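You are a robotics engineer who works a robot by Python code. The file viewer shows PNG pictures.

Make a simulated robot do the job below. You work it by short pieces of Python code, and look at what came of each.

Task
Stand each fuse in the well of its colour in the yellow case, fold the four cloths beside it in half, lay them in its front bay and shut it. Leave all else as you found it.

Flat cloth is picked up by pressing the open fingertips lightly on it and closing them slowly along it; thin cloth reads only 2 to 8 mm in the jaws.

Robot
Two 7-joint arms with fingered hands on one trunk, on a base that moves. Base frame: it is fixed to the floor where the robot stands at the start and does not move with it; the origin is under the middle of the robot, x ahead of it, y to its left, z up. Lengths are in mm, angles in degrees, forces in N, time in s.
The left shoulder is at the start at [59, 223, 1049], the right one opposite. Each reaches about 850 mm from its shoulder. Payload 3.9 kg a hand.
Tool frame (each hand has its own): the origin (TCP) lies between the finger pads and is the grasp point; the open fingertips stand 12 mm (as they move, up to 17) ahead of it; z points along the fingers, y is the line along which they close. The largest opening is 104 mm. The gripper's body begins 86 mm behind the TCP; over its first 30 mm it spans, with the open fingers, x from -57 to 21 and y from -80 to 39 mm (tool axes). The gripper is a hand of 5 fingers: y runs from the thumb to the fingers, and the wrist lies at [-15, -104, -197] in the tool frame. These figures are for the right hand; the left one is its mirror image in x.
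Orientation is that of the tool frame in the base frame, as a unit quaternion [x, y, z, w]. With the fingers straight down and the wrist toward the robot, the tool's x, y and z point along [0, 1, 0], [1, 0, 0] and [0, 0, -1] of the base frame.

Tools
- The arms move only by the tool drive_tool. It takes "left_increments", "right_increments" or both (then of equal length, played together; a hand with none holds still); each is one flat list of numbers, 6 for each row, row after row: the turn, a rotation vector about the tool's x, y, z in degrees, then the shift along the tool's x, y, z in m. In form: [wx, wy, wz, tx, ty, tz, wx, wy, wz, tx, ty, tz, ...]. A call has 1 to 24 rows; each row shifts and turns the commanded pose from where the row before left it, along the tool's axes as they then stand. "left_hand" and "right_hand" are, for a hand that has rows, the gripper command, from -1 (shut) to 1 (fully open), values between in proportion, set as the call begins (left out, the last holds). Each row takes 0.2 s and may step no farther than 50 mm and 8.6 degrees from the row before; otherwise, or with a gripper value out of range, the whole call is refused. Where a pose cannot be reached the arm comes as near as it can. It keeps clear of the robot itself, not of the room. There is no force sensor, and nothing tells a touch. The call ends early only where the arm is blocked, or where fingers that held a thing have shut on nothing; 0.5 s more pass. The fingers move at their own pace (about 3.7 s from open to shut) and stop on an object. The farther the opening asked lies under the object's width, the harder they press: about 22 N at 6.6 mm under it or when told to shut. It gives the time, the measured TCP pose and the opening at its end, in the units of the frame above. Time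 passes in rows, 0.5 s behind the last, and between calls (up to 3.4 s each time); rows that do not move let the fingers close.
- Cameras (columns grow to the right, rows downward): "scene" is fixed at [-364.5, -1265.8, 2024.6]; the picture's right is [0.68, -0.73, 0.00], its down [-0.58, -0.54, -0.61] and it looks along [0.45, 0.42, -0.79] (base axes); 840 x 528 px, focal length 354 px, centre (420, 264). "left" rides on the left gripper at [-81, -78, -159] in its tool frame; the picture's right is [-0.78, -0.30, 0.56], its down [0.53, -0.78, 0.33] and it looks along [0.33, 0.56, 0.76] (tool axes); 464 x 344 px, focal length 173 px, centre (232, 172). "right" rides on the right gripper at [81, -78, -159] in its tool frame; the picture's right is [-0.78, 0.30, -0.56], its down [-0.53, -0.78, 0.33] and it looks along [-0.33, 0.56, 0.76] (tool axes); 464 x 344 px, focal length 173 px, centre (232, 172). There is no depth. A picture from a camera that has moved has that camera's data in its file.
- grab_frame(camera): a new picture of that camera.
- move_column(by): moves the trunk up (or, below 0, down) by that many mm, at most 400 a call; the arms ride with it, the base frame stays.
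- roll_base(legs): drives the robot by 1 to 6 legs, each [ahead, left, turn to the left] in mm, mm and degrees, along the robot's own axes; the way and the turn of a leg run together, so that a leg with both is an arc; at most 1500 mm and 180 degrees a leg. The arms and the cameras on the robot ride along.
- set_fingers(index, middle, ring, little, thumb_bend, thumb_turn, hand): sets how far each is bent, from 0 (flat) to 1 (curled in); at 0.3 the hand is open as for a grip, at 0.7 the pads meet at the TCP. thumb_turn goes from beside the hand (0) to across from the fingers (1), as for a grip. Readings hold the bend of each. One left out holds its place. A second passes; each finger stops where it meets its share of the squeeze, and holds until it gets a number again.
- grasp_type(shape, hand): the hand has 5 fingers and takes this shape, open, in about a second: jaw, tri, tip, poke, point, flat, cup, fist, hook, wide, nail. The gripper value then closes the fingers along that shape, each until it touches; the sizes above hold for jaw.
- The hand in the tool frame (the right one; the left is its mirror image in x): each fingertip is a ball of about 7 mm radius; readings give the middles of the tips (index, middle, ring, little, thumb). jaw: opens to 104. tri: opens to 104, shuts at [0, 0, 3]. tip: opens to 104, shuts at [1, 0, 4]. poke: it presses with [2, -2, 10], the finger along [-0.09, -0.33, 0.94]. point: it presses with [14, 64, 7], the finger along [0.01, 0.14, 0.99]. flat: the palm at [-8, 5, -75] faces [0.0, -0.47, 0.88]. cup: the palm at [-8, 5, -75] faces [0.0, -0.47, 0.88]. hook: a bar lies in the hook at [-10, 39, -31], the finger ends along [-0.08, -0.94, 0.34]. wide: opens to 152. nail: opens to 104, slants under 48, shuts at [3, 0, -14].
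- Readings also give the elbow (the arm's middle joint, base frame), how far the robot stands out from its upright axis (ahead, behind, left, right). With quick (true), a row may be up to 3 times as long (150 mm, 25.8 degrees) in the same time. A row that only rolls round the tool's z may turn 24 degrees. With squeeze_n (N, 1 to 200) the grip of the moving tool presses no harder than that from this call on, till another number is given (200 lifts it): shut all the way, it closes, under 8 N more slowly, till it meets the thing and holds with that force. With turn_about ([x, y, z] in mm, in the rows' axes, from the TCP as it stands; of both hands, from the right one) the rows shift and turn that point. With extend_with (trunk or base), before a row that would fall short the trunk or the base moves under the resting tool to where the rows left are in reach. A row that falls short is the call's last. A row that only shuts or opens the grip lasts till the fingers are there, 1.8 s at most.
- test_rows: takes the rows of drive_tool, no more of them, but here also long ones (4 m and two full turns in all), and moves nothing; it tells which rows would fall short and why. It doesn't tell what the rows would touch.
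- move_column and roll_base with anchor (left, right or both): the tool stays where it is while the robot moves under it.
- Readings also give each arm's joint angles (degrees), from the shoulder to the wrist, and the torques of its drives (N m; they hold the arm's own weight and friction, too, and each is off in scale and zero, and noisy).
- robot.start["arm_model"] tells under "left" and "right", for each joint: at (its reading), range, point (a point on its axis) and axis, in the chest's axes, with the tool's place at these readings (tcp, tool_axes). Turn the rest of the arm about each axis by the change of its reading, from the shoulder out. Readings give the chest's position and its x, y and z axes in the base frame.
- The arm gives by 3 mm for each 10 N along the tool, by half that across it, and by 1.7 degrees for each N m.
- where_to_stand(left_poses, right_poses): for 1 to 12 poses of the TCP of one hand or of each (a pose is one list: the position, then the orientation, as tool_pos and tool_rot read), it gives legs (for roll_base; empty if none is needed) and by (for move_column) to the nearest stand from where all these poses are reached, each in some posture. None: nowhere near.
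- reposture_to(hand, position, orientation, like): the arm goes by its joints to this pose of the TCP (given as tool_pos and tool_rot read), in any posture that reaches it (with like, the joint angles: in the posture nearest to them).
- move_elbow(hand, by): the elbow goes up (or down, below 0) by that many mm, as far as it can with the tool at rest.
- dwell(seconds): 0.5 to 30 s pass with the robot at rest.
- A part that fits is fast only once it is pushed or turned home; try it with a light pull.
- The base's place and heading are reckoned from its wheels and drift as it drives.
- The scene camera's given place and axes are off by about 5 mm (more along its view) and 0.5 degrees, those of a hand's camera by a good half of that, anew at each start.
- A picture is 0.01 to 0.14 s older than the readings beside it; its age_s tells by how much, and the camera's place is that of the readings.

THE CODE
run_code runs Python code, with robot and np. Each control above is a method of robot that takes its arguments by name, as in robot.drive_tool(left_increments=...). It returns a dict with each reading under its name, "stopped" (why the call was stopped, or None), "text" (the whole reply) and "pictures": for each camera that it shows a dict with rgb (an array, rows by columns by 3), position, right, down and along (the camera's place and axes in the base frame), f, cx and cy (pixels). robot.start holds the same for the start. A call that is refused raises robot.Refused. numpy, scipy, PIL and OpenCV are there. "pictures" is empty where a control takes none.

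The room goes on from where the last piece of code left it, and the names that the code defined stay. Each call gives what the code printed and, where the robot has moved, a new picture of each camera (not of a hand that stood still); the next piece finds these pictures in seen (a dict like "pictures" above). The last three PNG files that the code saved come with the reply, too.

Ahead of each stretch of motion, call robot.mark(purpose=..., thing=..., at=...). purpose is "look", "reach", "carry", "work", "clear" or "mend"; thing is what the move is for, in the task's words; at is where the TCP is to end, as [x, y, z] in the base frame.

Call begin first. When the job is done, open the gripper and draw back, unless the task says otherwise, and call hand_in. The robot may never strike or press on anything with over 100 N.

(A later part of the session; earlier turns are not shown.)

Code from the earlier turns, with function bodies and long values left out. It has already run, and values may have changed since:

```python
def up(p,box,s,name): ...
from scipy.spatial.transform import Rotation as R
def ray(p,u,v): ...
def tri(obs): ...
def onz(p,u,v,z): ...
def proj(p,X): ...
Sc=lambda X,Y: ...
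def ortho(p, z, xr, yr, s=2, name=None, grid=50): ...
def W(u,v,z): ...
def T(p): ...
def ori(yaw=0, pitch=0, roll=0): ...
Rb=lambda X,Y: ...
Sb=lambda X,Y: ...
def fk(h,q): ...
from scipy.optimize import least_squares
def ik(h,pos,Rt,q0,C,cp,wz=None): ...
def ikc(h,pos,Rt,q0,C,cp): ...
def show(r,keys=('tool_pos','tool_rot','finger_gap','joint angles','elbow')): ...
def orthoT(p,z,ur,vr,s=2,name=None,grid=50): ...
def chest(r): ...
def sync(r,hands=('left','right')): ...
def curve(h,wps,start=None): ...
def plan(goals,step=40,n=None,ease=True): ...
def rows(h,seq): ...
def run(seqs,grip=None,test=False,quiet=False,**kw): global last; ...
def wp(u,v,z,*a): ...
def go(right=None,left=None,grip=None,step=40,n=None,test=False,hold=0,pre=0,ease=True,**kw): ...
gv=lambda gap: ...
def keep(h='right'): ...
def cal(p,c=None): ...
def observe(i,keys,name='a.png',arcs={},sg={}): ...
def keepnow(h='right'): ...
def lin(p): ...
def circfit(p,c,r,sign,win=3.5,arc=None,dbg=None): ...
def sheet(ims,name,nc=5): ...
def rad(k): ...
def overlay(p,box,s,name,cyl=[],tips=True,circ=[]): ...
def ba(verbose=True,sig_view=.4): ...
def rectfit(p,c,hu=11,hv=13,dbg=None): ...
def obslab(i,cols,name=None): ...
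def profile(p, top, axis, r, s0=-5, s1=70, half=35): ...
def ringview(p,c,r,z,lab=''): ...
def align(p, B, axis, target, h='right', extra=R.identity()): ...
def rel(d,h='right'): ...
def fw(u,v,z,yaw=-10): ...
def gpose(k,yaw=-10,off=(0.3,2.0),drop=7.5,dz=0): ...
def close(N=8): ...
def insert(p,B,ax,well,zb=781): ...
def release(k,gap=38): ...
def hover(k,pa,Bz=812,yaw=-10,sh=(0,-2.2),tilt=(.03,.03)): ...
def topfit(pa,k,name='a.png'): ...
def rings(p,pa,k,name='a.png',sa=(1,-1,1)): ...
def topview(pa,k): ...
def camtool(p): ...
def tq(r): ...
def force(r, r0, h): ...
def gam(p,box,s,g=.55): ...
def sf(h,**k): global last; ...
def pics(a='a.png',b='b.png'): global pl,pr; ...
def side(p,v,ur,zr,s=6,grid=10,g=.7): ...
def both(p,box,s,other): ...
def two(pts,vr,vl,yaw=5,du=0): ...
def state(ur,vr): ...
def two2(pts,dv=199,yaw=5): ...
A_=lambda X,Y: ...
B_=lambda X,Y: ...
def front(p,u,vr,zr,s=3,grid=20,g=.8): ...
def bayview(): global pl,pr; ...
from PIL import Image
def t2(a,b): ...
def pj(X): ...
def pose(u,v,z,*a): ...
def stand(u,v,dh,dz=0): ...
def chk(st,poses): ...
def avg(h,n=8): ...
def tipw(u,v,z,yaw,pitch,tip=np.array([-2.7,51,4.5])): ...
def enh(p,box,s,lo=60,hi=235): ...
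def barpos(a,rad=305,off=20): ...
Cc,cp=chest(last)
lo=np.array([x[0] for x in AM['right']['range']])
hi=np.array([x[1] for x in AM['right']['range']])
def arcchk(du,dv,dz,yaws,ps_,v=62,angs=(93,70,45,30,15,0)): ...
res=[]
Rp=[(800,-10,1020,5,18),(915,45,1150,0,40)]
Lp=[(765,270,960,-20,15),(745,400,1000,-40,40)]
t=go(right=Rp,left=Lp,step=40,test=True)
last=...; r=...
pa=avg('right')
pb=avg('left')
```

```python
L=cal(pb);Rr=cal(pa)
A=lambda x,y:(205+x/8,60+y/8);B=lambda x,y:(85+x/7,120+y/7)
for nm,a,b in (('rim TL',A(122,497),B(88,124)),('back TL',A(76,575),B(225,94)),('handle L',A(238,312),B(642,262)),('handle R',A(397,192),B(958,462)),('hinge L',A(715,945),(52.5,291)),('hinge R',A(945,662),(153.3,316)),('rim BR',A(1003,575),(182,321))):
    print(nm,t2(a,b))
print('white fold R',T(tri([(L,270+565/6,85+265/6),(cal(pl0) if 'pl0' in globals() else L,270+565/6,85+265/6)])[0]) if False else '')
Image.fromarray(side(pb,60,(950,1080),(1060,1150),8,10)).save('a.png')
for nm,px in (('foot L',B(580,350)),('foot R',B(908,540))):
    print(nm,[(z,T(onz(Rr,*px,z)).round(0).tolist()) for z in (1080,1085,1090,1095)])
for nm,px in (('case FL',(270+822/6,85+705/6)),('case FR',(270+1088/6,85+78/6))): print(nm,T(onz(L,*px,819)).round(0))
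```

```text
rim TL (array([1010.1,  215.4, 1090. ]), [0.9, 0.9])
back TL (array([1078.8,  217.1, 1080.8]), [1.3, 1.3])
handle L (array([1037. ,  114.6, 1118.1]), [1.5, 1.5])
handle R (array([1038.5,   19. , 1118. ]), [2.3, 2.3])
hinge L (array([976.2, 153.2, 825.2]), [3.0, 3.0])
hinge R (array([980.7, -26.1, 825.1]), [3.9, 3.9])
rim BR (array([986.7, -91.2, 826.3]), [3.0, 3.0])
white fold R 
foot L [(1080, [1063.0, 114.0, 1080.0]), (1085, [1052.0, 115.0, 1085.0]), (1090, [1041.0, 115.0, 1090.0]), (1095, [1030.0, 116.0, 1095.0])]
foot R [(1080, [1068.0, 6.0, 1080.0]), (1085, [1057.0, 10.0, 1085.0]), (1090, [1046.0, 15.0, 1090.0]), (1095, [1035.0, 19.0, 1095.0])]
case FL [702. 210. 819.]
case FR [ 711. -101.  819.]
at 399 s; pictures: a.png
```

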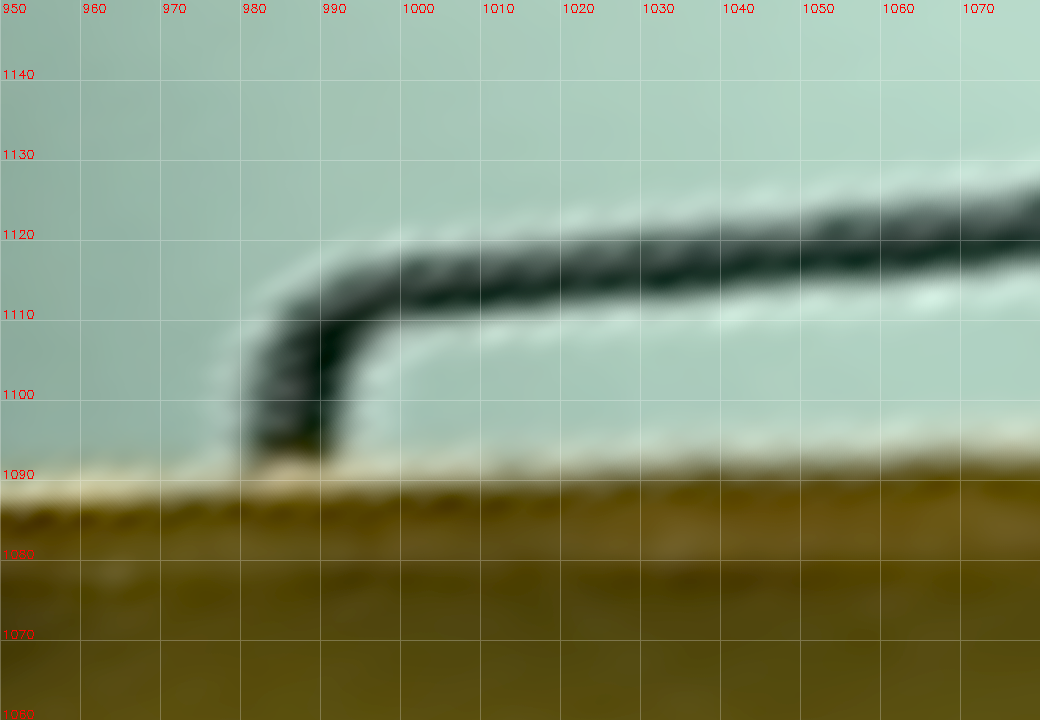

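```python
Image.fromarray(side(pb,48,(780,960),(1110,1290),6,10)).save('a.png')
HU,HZ=979,823
def barpos(a,rad=299,off=24):
    a=np.radians(a);return HU-rad*np.cos(a)+off*np.sin(a),HZ+rad*np.sin(a)+off*np.cos(a)
print(barpos(96.6),barpos(0))
Cc,cp=chest(last)
for yaws,ps_ in (((0,2,6,10,12,12),(40,40,40,40,40,40)),((0,2,6,10,12,12),(40,38,36,35,35,35)),((0,4,10,15,18,18),(40,40,40,40,40,40))):
    E,m,qs,els=arcchk(0,0,0,yaws,ps_,v=64,angs=(96.6,70,45,30,15,0));print(yaws,ps_,E,m);print(qs,els)
```

```text
(np.float64(1037.2071543717766), np.float64(1117.2599653026898)) (np.float64(680.0), np.float64(847.0))
(0, 2, 6, 10, 12, 12) (40, 40, 40, 40, 40, 40) 0 5.0
[[119, 25, -100, 41, -110, 29, -147], [118, 51, -89, 90, -134, 48, -126], [102, 69, -73, 119, -141, 54, -121], [66, 76, -44, 131, -147, 50, -122], [17, 64, -3, 137, -153, 48, -135], [1, 49, 3, 135, -159, 41, -148]] [array([ 541.,  -11., 1137.]), array([ 460., -132., 1111.]), array([ 385., -189., 1051.]), array([ 334., -204., 1000.]), array([ 286., -184.,  903.]), array([ 235., -138.,  829.])]
(0, 2, 6, 10, 12, 12) (40, 38, 36, 35, 35, 35) 0 7.0
[[119, 25, -100, 41, -110, 29, -147], [120, 50, -89, 89, -130, 49, -128], [107, 68, -77, 117, -134, 55, -124], [88, 77, -65, 129, -139, 51, -123], [29, 73, -15, 136, -148, 49, -129], [6, 57, -1, 136, -157, 46, -142]] [array([ 541.,  -11., 1137.]), array([ 462., -129., 1117.]), array([ 390., -186., 1063.]), array([ 340., -205., 1031.]), array([ 299., -202.,  954.]), array([ 255., -163.,  862.])]
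(0, 4, 10, 15, 18, 18) (40, 40, 40, 40, 40, 40) 0 10.0
[[119, 25, -100, 41, -110, 29, -147], [118, 52, -88, 90, -131, 45, -128], [101, 70, -73, 118, -136, 48, -126], [68, 79, -48, 129, -141, 41, -127], [13, 71, -1, 134, -146, 37, -137], [-1, 58, 3, 133, -152, 31, -148]] [array([ 541.,  -11., 1137.]), array([ 458., -135., 1110.]), array([ 378., -192., 1050.]), array([ 322., -208., 1012.]), array([ 275., -199.,  937.]), array([ 234., -167.,  869.])]
at 399 s; pictures: a.png
```

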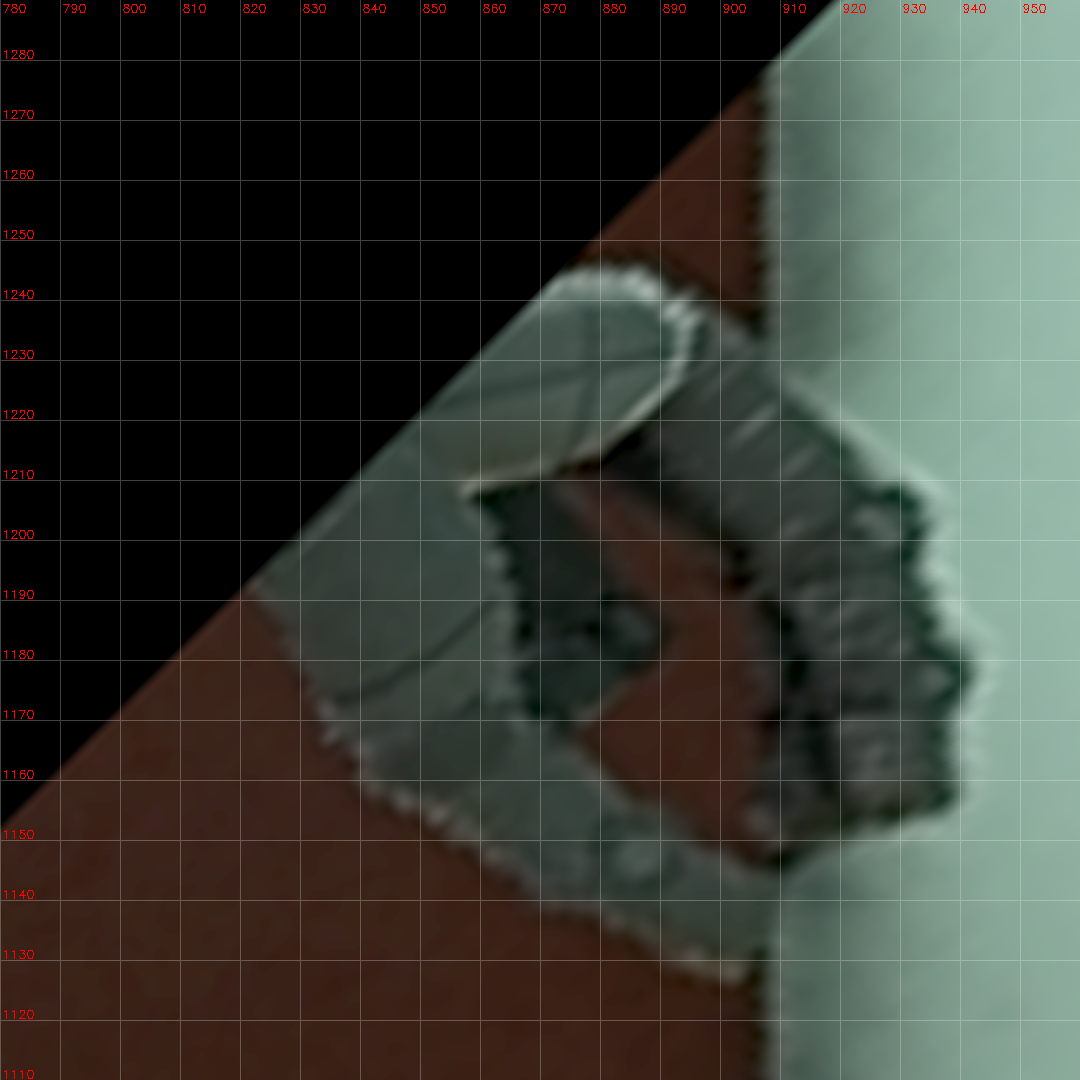

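```python
C6=lambda x,y:(270+x/6,85+y/6)
def model(x):
    hu,hv,hz,yaw,Lr,Wd,ang,hr,ho,hw,dep=x
    Rz=R.from_euler('z',yaw,degrees=True);a=np.radians(ang);rd=np.array([-np.cos(a),0,np.sin(a)]);nn=np.array([np.sin(a),0,np.cos(a)]);ey=np.array([0,1.,0])
    P=dict(FL=np.array([-Lr,Wd,0]),FR=np.array([-Lr,-Wd,0]),TL=Lr*rd+Wd*ey,TR=Lr*rd-Wd*ey,BL=Wd*ey,BR=-Wd*ey,KL=Lr*rd+Wd*ey+dep*nn,HL=hr*rd+ho*nn+hw*ey,HR=hr*rd+ho*nn-hw*ey,PL=Lr*rd+ho*nn+hw*ey,PR=Lr*rd+ho*nn-hw*ey)
    return {k:W(*(Rz.apply(p)+[hu,hv,hz])) for k,p in P.items()}
obs=[('L','FL',C6(826,708)),('L','FR',C6(1090,76)),('L','TL',A(118,497)),('L','TR',A(616,91)),('L','BL',A(620,1070)),('L','BR',A(1012,575)),('L','KL',A(74,575)),('L','HL',A(238,312)),('L','HR',A(397,192)),
     ('R','TL',B(84,120)),('R','KL',B(225,91)),('R','HL',B(642,262)),('R','HR',B(958,462)),('R','PL',B(580,350)),('R','PR',B(908,540)),('R','BR',(182,322.5)),('R','BL',(8,280))]
def f(x):
    P=model(x[:11]);o=[]
    for c,k,px in obs:
        o+=list(proj(L,P[k])-px) if c=='L' else list(proj(Rr,P[k]+W(*x[11:14]))-px)
    return np.array(o+list(x[11:14]/5)+[(x[2]-820)/3])
s=least_squares(f,[981,62,820,0,275,153,96,300,24,48,69,0,0,0]);print(s.x.round(1),np.abs(s.fun).max().round(2),s.fun.round(1))
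P=model(s.x[:11]);print(T((P['HL']+P['HR'])/2).round(1))
```

```text
[ 9.797e+02  6.080e+01  8.191e+02  1.600e+00  2.736e+02  1.553e+02
  9.690e+01  3.027e+02  2.870e+01  5.030e+01  6.940e+01  6.500e+00
  1.300e+00 -9.000e-01] 1.3 [-0.  -1.2  0.1 -0.1 -0.2 -0.2  1.   0.1  0.1  0.4  0.1  1.2 -0.7 -0.3
 -0.6  1.  -0.3  0.6  0.4 -0.6 -0.2 -0.7  0.5  0.1  0.9  0.4  0.   0.8
 -0.7  0.8 -0.7  0.4 -0.2 -0.6  1.3  0.3 -0.2 -0.3]
[1044.7   62.6 1116.2]
at 399 s; pictures: none, as the robot has not moved
```

```python
HU,HZ=979.7,819.3
def barpos(a,rad=302.7,off=28):
    a=np.radians(a);return HU-rad*np.cos(a)+off*np.sin(a),HZ+rad*np.sin(a)+off*np.cos(a)
def tcp_for(a,yaw,p,by=0,bz=-7,v=68):
    u,z=barpos(a);Q=ori(yaw,p);d=T(Q.apply([0,by,bz]));return (u-d[0],v,z-d[2],yaw,p)
arc=[tcp_for(a,np.interp(a,[0,15,30,45,70,96.9],[15,15,13,9,4,1.6]),np.interp(a,[0,30,96.9],[37,37,40])) for a in (96.9,85,70,55,40,25,12,0)]
print(np.round(arc,1))
pre=tcp_for(96.9,1.6,40,2,32)
t=go(right=[pre]+arc,n=22,test=True)
if 'every row is in reach' in t['text']:
    robot.mark(purpose='reach',thing='lid of the yellow case',at=list(W(*arc[0][:3])))
    sf('right',index=.52,middle=.52)
    r=go(right=[(985,62,1155,1,40),pre],step=30,hold=0);last=r
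    pa=avg('right');pb=avg('left')
    Image.fromarray(gam(pb,(215,40,300,125),12,.7)).save('a.png');Image.fromarray(gam(pa,(140,120,300,260),7,.8)).save('b.png')
```

```text
[[1048.4   68.  1111.1    1.6   40. ]
 [ 985.7   68.  1117.9    2.7   39.5]
 [ 906.9   68.  1107.9    4.    38.8]
 [ 833.3   68.  1077.8    7.    38.1]
 [ 770.    68.  1029.8   10.3   37.4]
 [ 721.3   68.   967.    13.7   37. ]
 [ 693.5   68.   904.    15.    37. ]
 [ 681.1   68.   841.7   15.    37. ]]
22 rows: every row is in reach
right fingertips at the last pose, as now bent (base frame): [[631.0, 300.0, 849.0], [641.0, 286.0, 849.0], [600.0, 243.0, 871.0], [604.0, 233.0, 876.0], [614.0, 280.0, 830.0]]
right 399.6 None [0.52, 0.52, 0.92, 0.92, 0.65, 1.0] [[5.1, 30.0, 4.1], [-11.1, 30.3, 4.5], [-24.5, -15.9, -48.1], [-33.6, -14.8, -53.5], [0.5, -15.7, 4.5]] 31.0
right t 401.3 T [1021.    70.1 1141.2] err [-0.8  2.1  1.5] 0.24 gap 31.0 q [ 115.   28.  -82.   46. -120.   37. -152.] elb [ 536.  -24. 1123.]
at 401 s; pictures: scene, right, a.png, b.png
```

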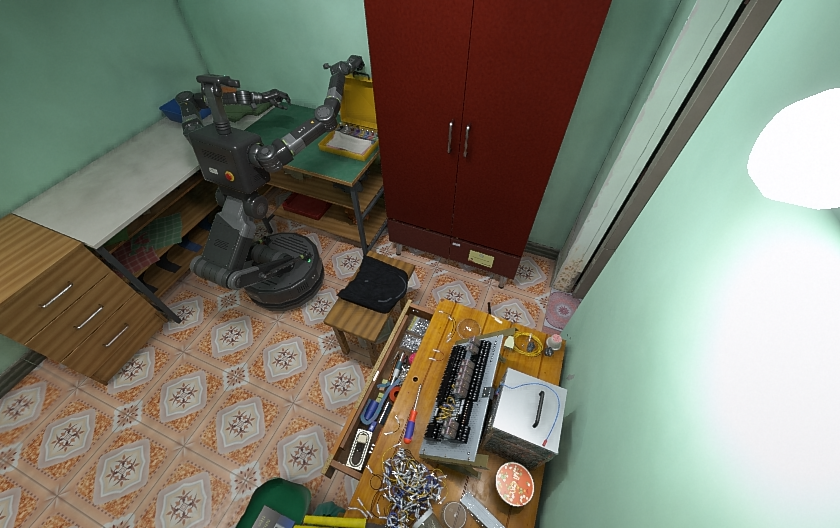

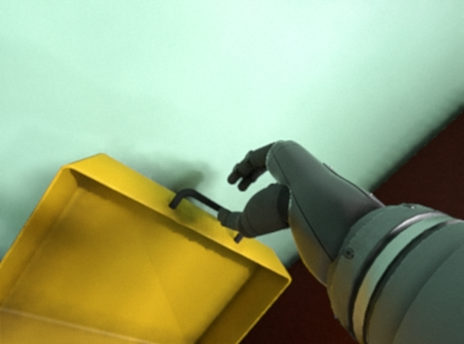

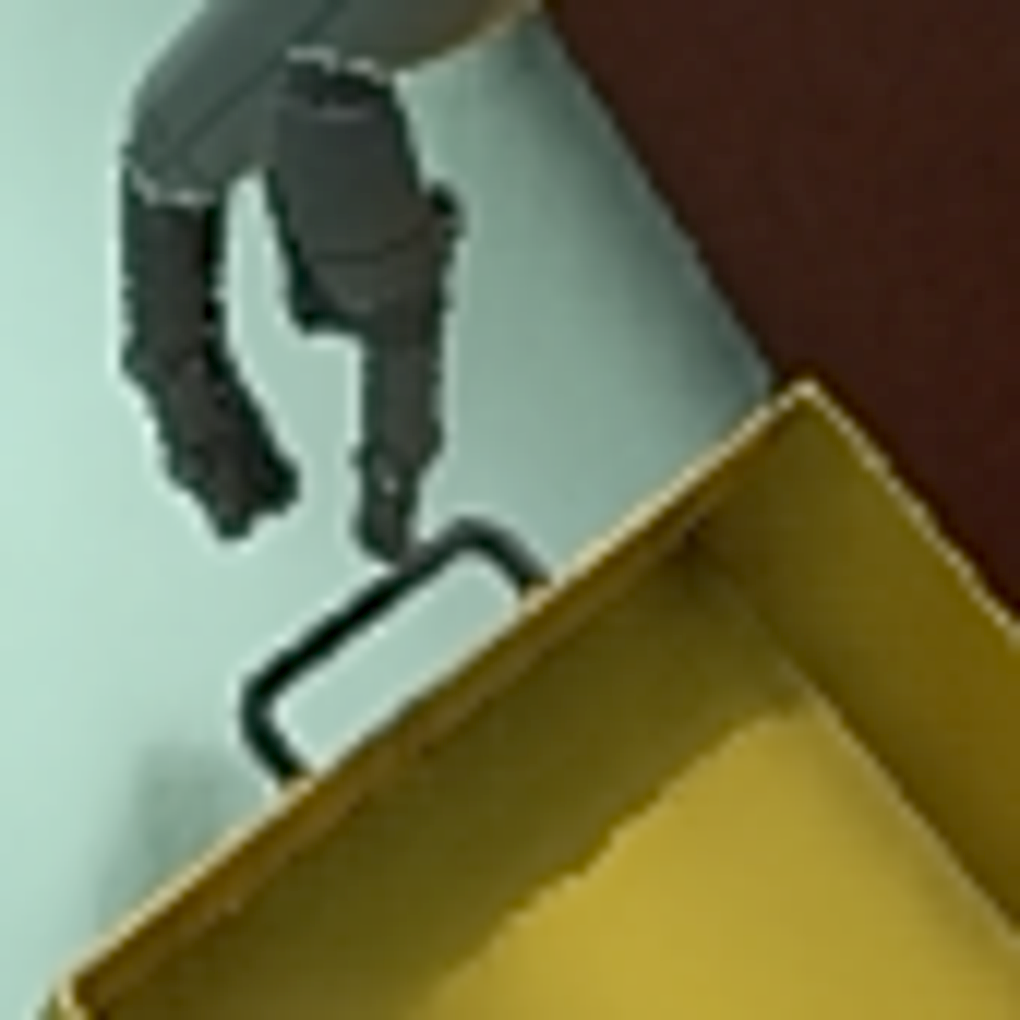

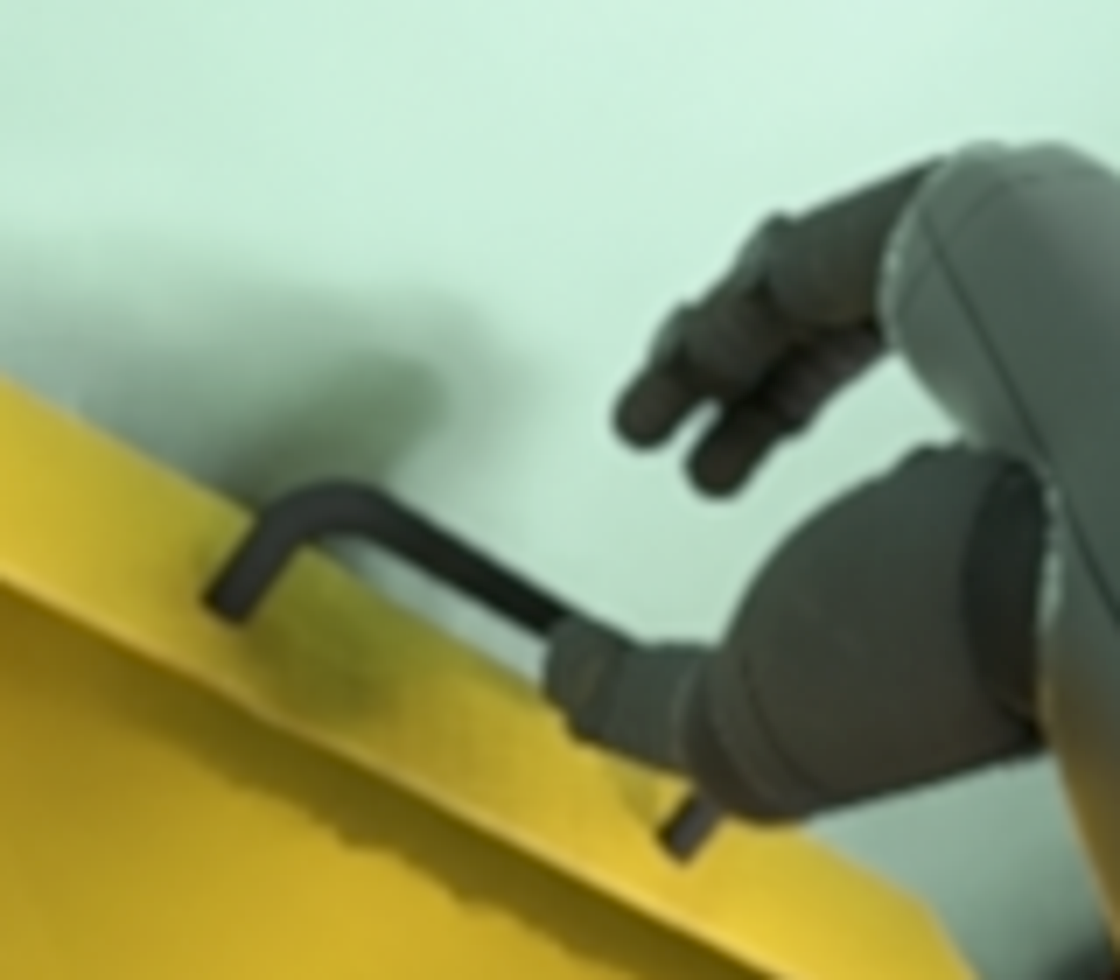

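```python
R2=cal(pa);L2=cal(pb);B2=lambda x,y:(140+x/7,120+y/7)
for nm,a,b in (('foot L',B(580,350),B2(224,612)),('foot R',B(908,540),B2(677,848)),('corner L',B(642,262),B2(325,478))):
    x,e=tri([(Rr,*a),(R2,*b)]);print(nm,T(x).round(1),e)
print('HL 2 cams',T(tri([(L,*A(238,312)),(R2,*B2(325,478))])[0]).round(1))
Q=R.from_quat(last['right_tool_rot']);P0=np.array(last['right_tool_pos'])
for i in (0,1,4):
    w=P0+Q.apply(last['right_fingertips'][i]);print(i,T(w).round(1),((proj(L2,w)-[215,40])*12).round(0),((proj(R2,w)-[140,120])*7).round(0))
for u in (1036,1044,1052):
    print(u,[(((proj(R2,W(u,v,1116))-[140,120])*7).round(0).tolist(),((proj(L2,W(u,v,1116))-[215,40])*12).round(0).tolist()) for v in (100,75)])
```

```text
foot L [1036.4  115.8 1091.8] [0.5, 0.5]
foot R [1038.6   17.6 1093.1] [0.3, 0.3]
corner L [1048.7  114.7 1115.5] [0.4, 0.4]
HL 2 cams [1039.3  114.3 1118.5]
0 [1046.4   75.9 1157.3] [228. 517.] [648. 426.]
1 [1047.3   59.7 1157.2] [268. 489.] [718. 473.]
4 [1011.8   70.4 1127.7] [373. 537.] [581. 681.]
1036 [([389.0, 557.0], [280.0, 681.0]), ([510.0, 630.0], [344.0, 632.0])]
1044 [([393.0, 533.0], [267.0, 695.0]), ([510.0, 604.0], [330.0, 646.0])]
1052 [([397.0, 511.0], [254.0, 708.0]), ([510.0, 580.0], [317.0, 660.0])]
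at 401 s; pictures: none, as the robot has not moved
```

```python
def barpos(a,rad=304.5,off=23):
    a=np.radians(a);return HU-rad*np.cos(a)+off*np.sin(a),HZ+rad*np.sin(a)+off*np.cos(a)
g0=tcp_for(96.9,1.6,40,1,-7);print(g0)
r0=go(right=[(g0[0]+.5,67,g0[2]-1,1.6,40)],n=4,hold=0);last=r0
sf('right',index=.685,middle=.685,thumb_bend=.70)
print(force(last,r0,'right'))
pa=avg('right');pb=avg('left')
Image.fromarray(gam(pb,(215,40,300,125),12,.7)).save('a.png');Image.fromarray(gam(pa,(140,120,300,260),7,.6)).save('b.png')
```

```text
(np.float64(1042.847099490872), 68, np.float64(1112.8263646127998), 1.6, 40)
right t 402.8 T [1043.1   68.1 1112.8] err [-0.2  1.1  1. ] 0.24 gap 31.0 q [ 112.   24.  -81.   38. -118.   33. -157.] elb [ 549.   -4. 1111.]
right 404.1 None [0.68, 0.68, 0.92, 0.92, 0.72, 1.0] [[5.7, 8.6, 3.7], [-11.1, 9.6, 3.3], [-24.5, -15.9, -48.1], [-33.6, -14.8, -53.5], [-0.4, -6.5, 1.2]] 1.1
[-4.5  0.9 -3.4]
at 404 s; pictures: scene, right, a.png, b.png
```

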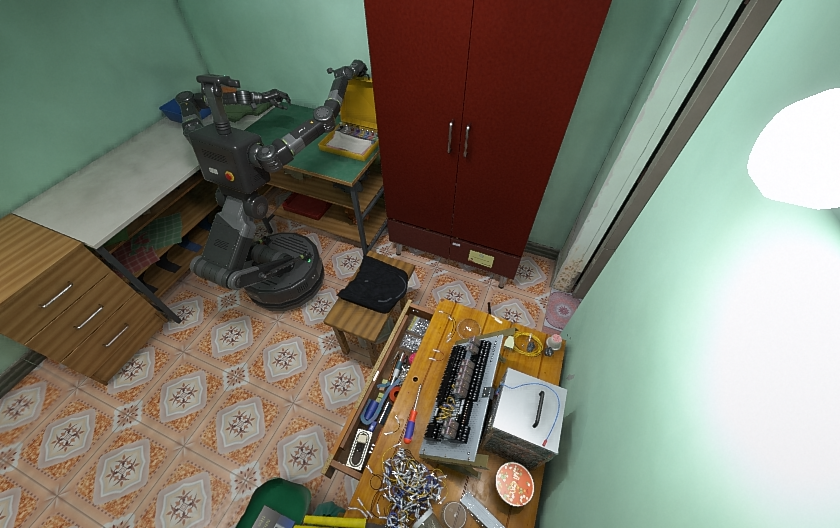

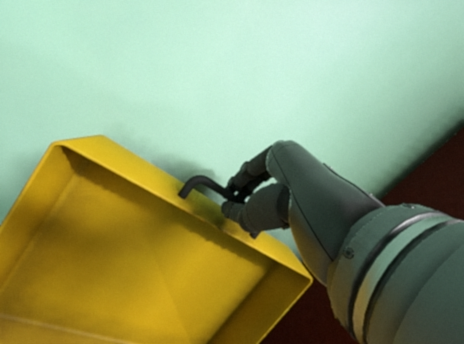

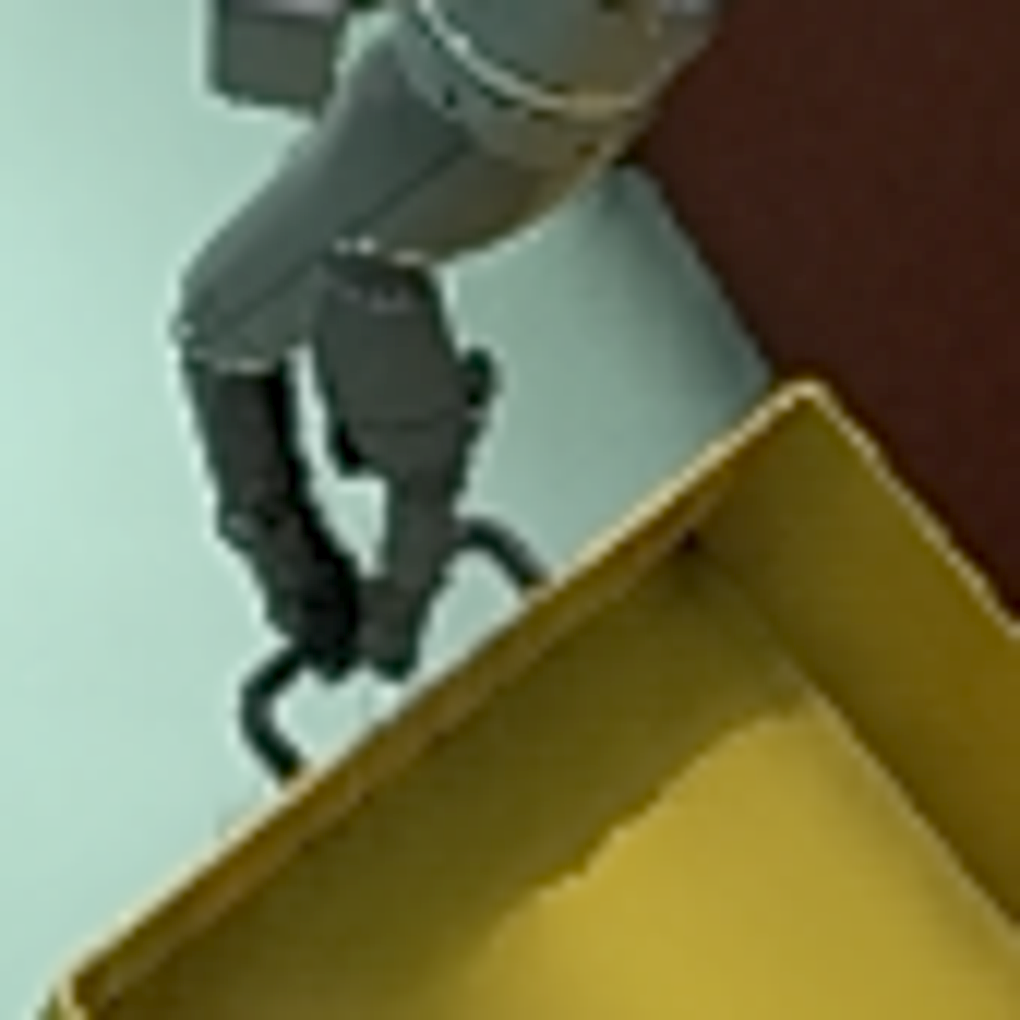

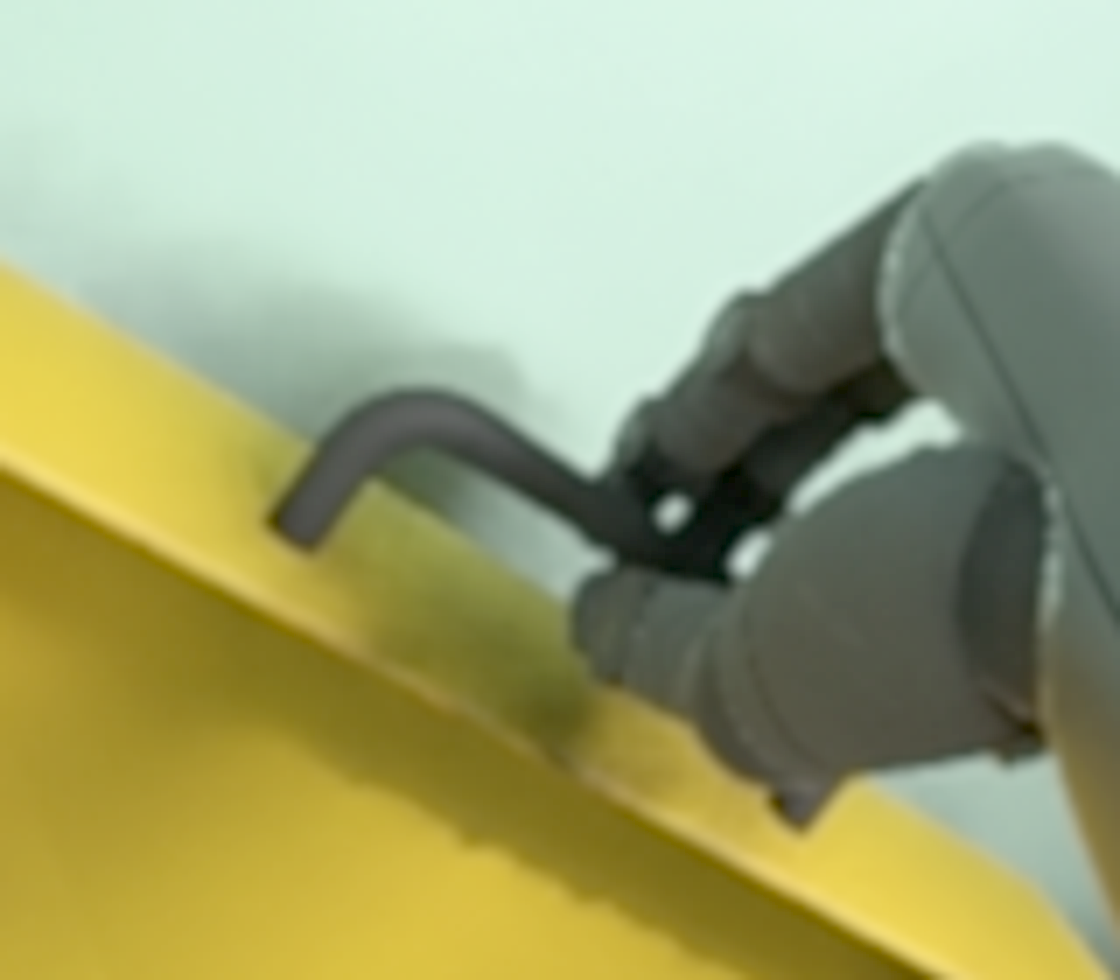

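```python
def aw(a): return tcp_for(a,np.interp(a,[0,15,30,45,70,96.9],[14,14,12,9,4,1.6]),np.interp(a,[0,30,96.9],[37,37,40]),1,-7,v=np.interp(a,[0,96.9],[59.5,67]))
A1=[aw(a) for a in (90,80,70,60,50,40,30)]
t=go(right=A1,step=24,test=True)
if 'every row is in reach' in t['text']:
    robot.mark(purpose='work',thing='lid of the yellow case',at=list(W(*aw(0)[:3])))
    pb0=pb
    r=go(right=A1,step=24,hold=0);last=r;tq(r)
    pa=avg('right');pb=avg('left')
    Image.fromarray(gam(pb,(240,20,464,240),5,.7)).save('a.png');Image.fromarray(gam(pa,(140,120,300,260),7,.6)).save('b.png')
    t=go(right=[aw(a) for a in (22,15,8,0)],step=14,test=True)
```

```text
16 rows: every row is in reach
right fingertips at the last pose, as now bent (base frame): [[675.0, 307.0, 988.0], [685.0, 293.0, 989.0], [647.0, 255.0, 1015.0], [650.0, 245.0, 1019.0], [667.0, 295.0, 981.0]]
right t 407.9 T [729.5  61.9 985.7] err [-1.3  0.1  0.4] 0.17 gap 4.6 q [ 100.   81.  -82.  129. -144.   42. -118.] elb [ 320. -207. 1049.]
torq L [13.76, -1.45, 7.88, -0.67, -0.53, 0.77, 0.0] R [7.39, -0.86, 5.18, -0.59, -0.73, -0.64, -0.03]
tips L [[-5.6, 16.5, 3.9], [11.0, 17.9, 4.0], [24.3, -16.1, -48.2], [33.8, -15.5, -52.9], [-0.2, -15.7, 2.9]] 
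tips R [[5.7, 8.6, 3.7], [-10.2, 8.5, 1.5], [-24.5, -15.9, -48.1], [-33.6, -14.8, -53.5], [-0.3, -9.1, 2.3]]
13 rows: every row is in reach
right fingertips at the last pose, as now bent (base frame): [[627.0, 287.0, 839.0], [634.0, 273.0, 840.0], [600.0, 234.0, 865.0], [603.0, 225.0, 870.0], [617.0, 274.0, 830.0]]
at 408 s; pictures: scene, right, a.png, b.png
```

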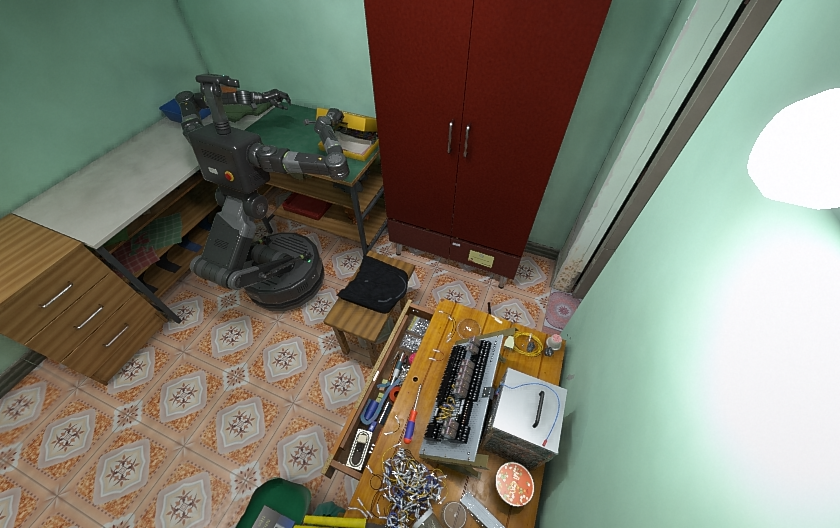

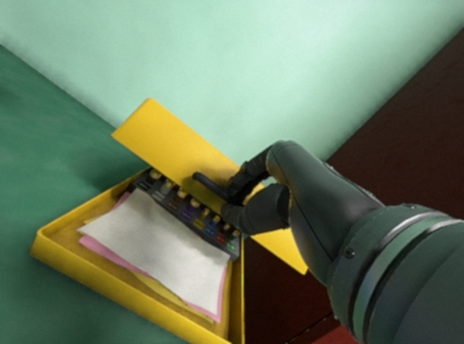

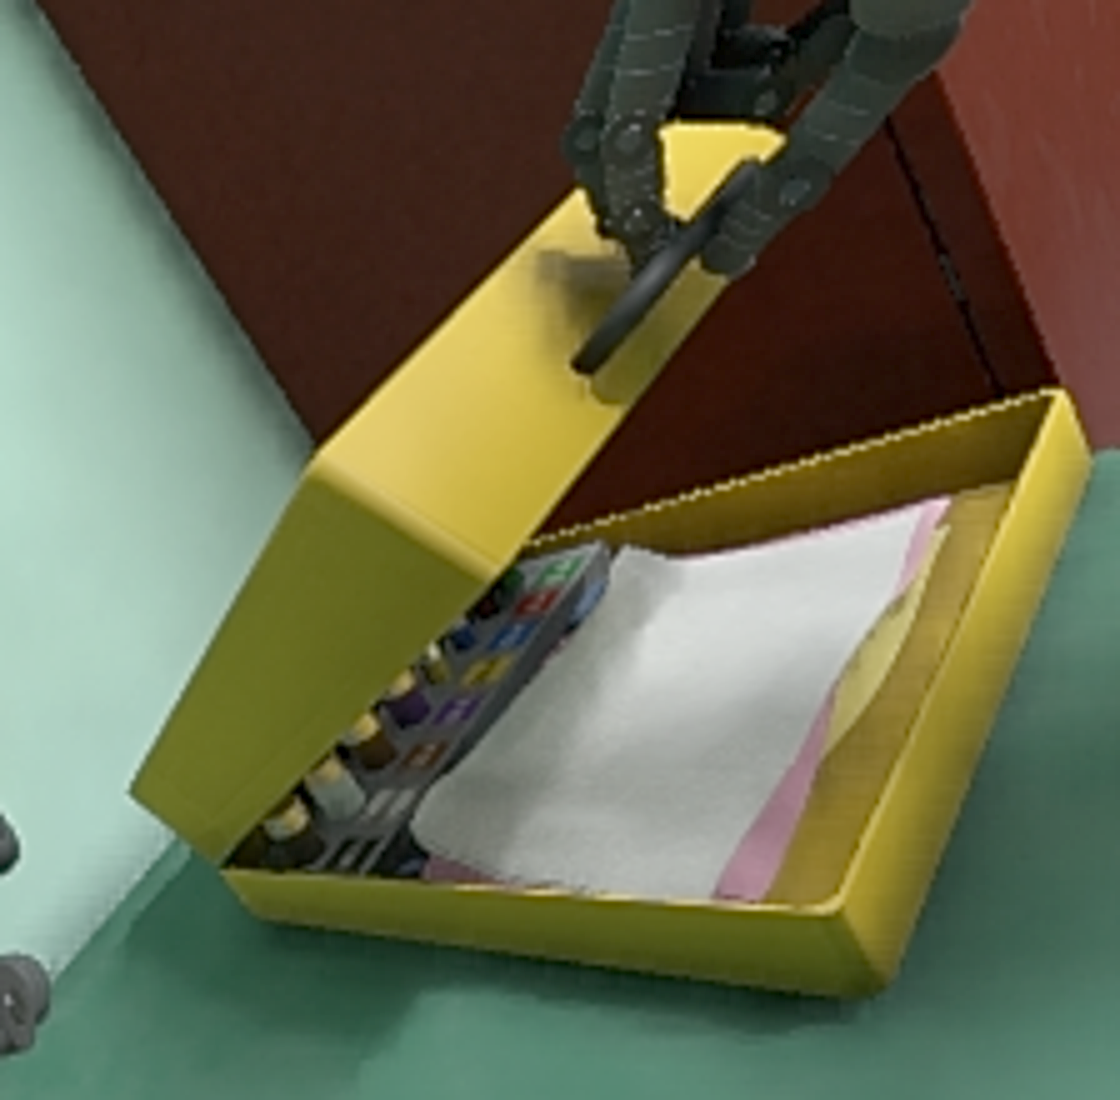

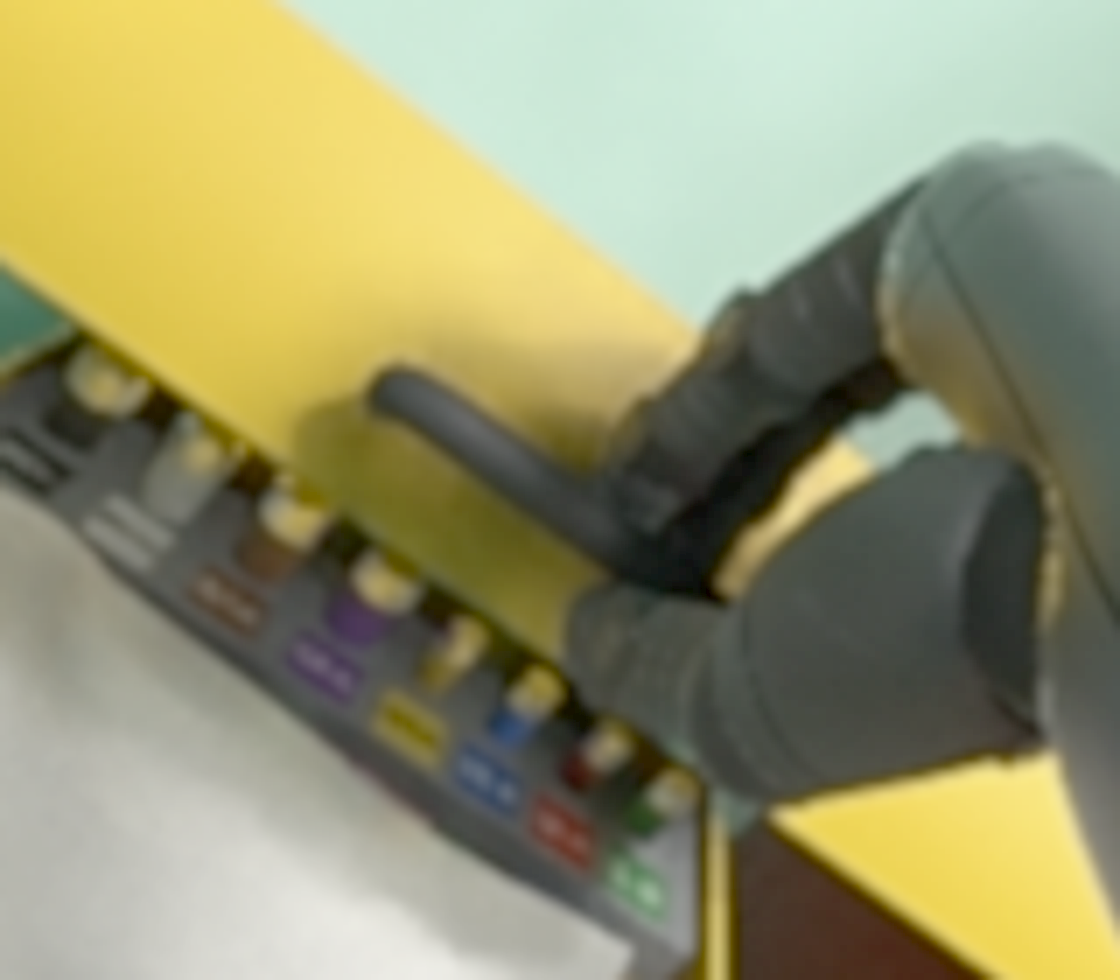

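```python
r=go(right=[aw(a) for a in (22,15,8,0)],step=14,hold=0);last=r;tq(r)
pa=avg('right');pb=avg('left')
Image.fromarray(gam(pb,(240,20,464,240),5,.7)).save('a.png');Image.fromarray(gam(pa,(60,100,330,300),4,.7)).save('b.png')
```

```text
right t 411.8 T [677.8  58.7 837.5] err [-0.8 -0.8  1.4] 0.2 gap 5.4 q [  -1.   64.   -2.  134. -164.   35. -132.] elb [ 240. -180.  898.]
torq L [13.61, -1.71, 7.68, -0.91, -0.44, 0.86, -0.07] R [3.65, 9.88, 3.25, 2.34, -0.02, -0.39, -0.05]
tips L [[-5.6, 16.5, 3.9], [11.0, 17.9, 4.0], [24.3, -16.1, -48.2], [33.8, -15.5, -52.9], [-0.2, -15.7, 2.9]] 
tips R [[6.4, 12.1, 4.5], [-11.0, 9.3, 4.1], [-24.5, -15.9, -48.1], [-33.6, -14.8, -53.5], [-1.1, -6.2, 3.5]]
at 412 s; pictures: scene, right, a.png, b.png
```

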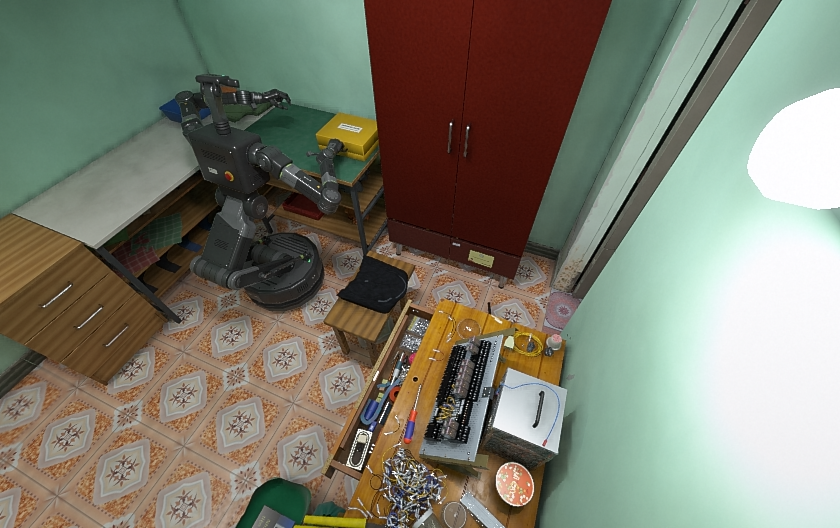

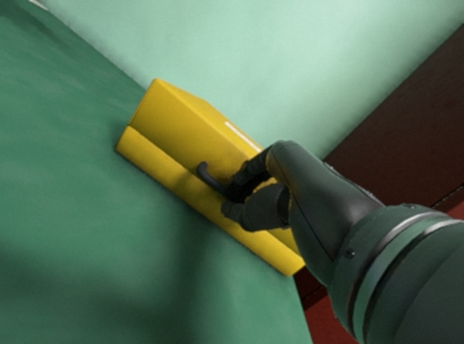

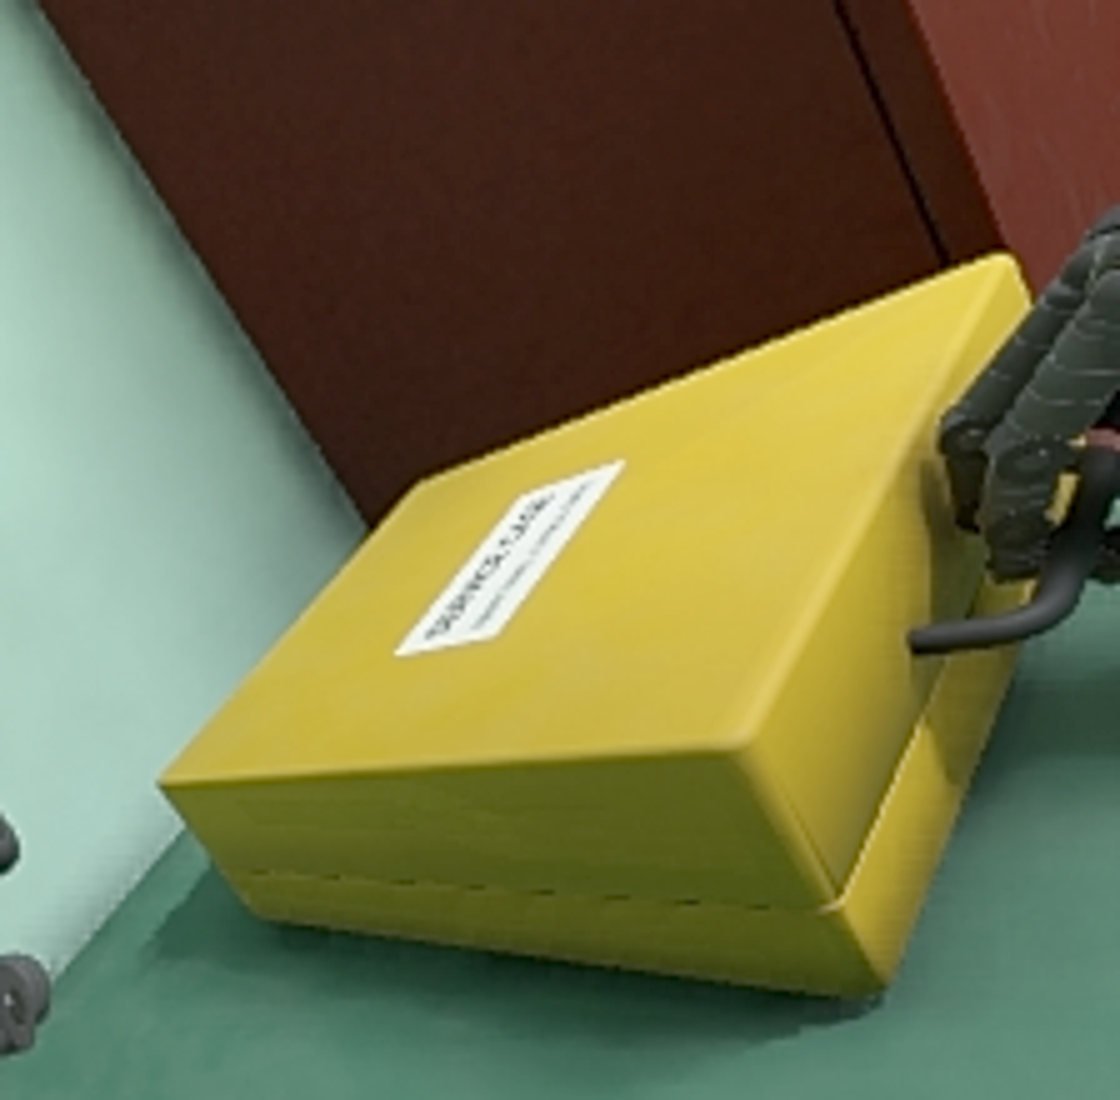

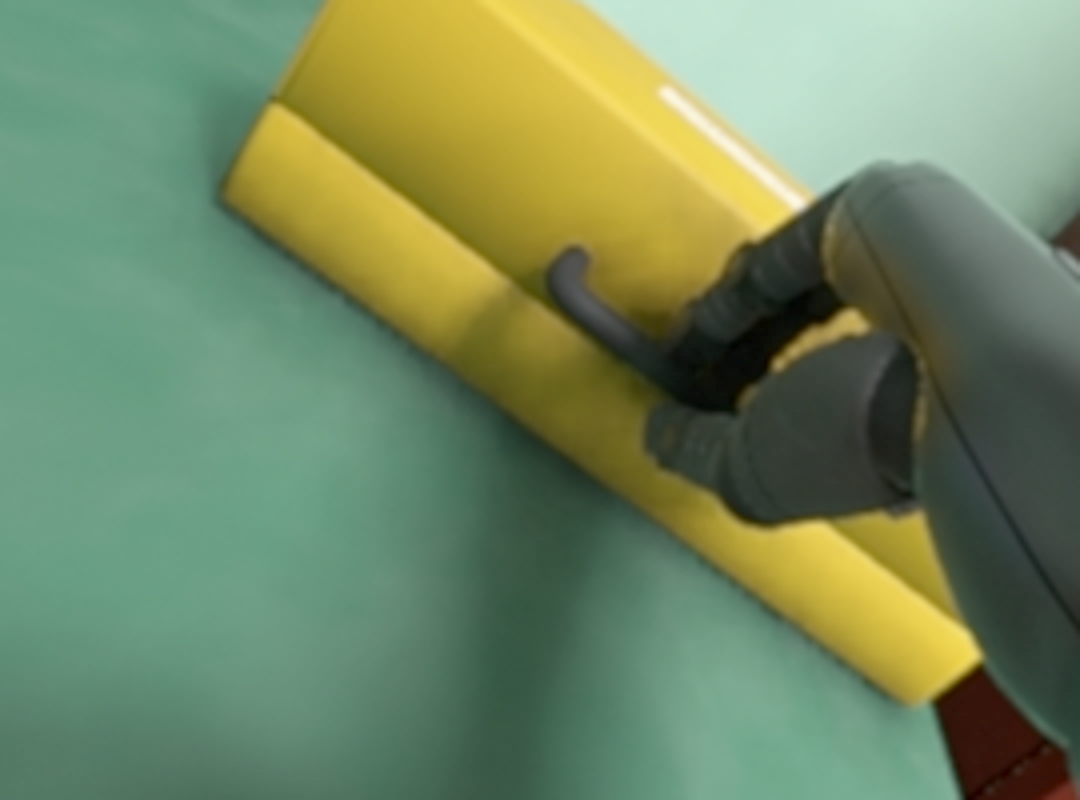

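```python
robot.mark(purpose='clear',thing='lid of the yellow case',at=list(W(620,30,1010)))
R1=[(678,59,852,14,37),(668,57,880,14,35),(650,52,915,14,30)]
R2_=[(625,30,1010,14,15)];L2_=[(650,480,1030,-30,20)]
t=go(right=R1+R2_,step=25,test=True);t_=go(left=L2_,step=25,test=True)
if 'every row is in reach' in t['text'] and 'every row is in reach' in t_['text']:
    sf('right',index=.645,middle=.655,thumb_bend=.5)
    r=go(right=R1,step=20,hold=0);last=r
    r=go(right=R2_,left=L2_,grip={'left':1,'right':1},n=8,hold=2);last=r;tq(r)
    pa=avg('right');pb=avg('left')
    Image.fromarray(gam(pb,(200,0,464,240),4,.8)).save('a.png');Image.fromarray(gam(pa,(40,60,330,300),4,.8)).save('b.png')
```

```text
9 rows: every row is in reach
right fingertips at the last pose, as now bent (base frame): [[588.0, 244.0, 1009.0], [594.0, 228.0, 1009.0], [570.0, 197.0, 1053.0], [575.0, 188.0, 1058.0], [575.0, 229.0, 1006.0]]
7 rows: every row is in reach
left fingertips at the last pose, as now bent (base frame): [[473.0, 656.0, 1032.0], [477.0, 673.0, 1033.0], [430.0, 695.0, 1070.0], [432.0, 705.0, 1075.0], [443.0, 668.0, 1022.0]]
right 413.1 None [0.64, 0.64, 0.92, 0.92, 0.55, 1.0] [[6.3, 15.1, 4.3], [-11.4, 14.3, 4.8], [-24.5, -15.9, -48.1], [-33.6, -14.8, -53.5], [-0.9, -34.6, 2.7]] 34.5
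right t 415.7 T [649.3  51.8 915.3] err [-0.7 -0.2  0.3] 0.24 gap 34.2 q [  -2.   75.   17.  141. -137.   49. -137.] elb [ 250. -205.  961.]
left t 418.2 T [ 648.1  480.4 1030.3] err [-1.9  0.4  0.3] 0.22 gap 101.2 q [127.  65. -90. 132.  76. -58.  48.] elb [ 391.  847. 1116.]
right t 418.2 T [ 624.1   30.7 1011.3] err [-0.9  0.7  1.3] 0.32 gap 103.0 q [   8.   94.   30.  132.  -96.   63. -145.] elb [ 266. -213. 1079.]
torq L [11.09, -3.39, 6.58, -2.43, -0.66, 0.84, 0.02] R [4.33, 10.53, 3.87, -2.65, -0.56, -0.57, -0.07]
tips L [[-5.9, 59.0, 3.3], [10.6, 59.0, 3.7], [26.9, 60.0, -0.6], [43.4, 57.1, -19.0], [-0.1, -59.0, 0.6]] 
tips R [[5.8, 55.1, 4.0], [-10.4, 58.9, 4.0], [-26.8, 59.6, 0.0], [-42.5, 55.2, -18.2], [-0.6, -59.8, 2.0]]
at 418 s; pictures: scene, right, left, a.png, b.png
```

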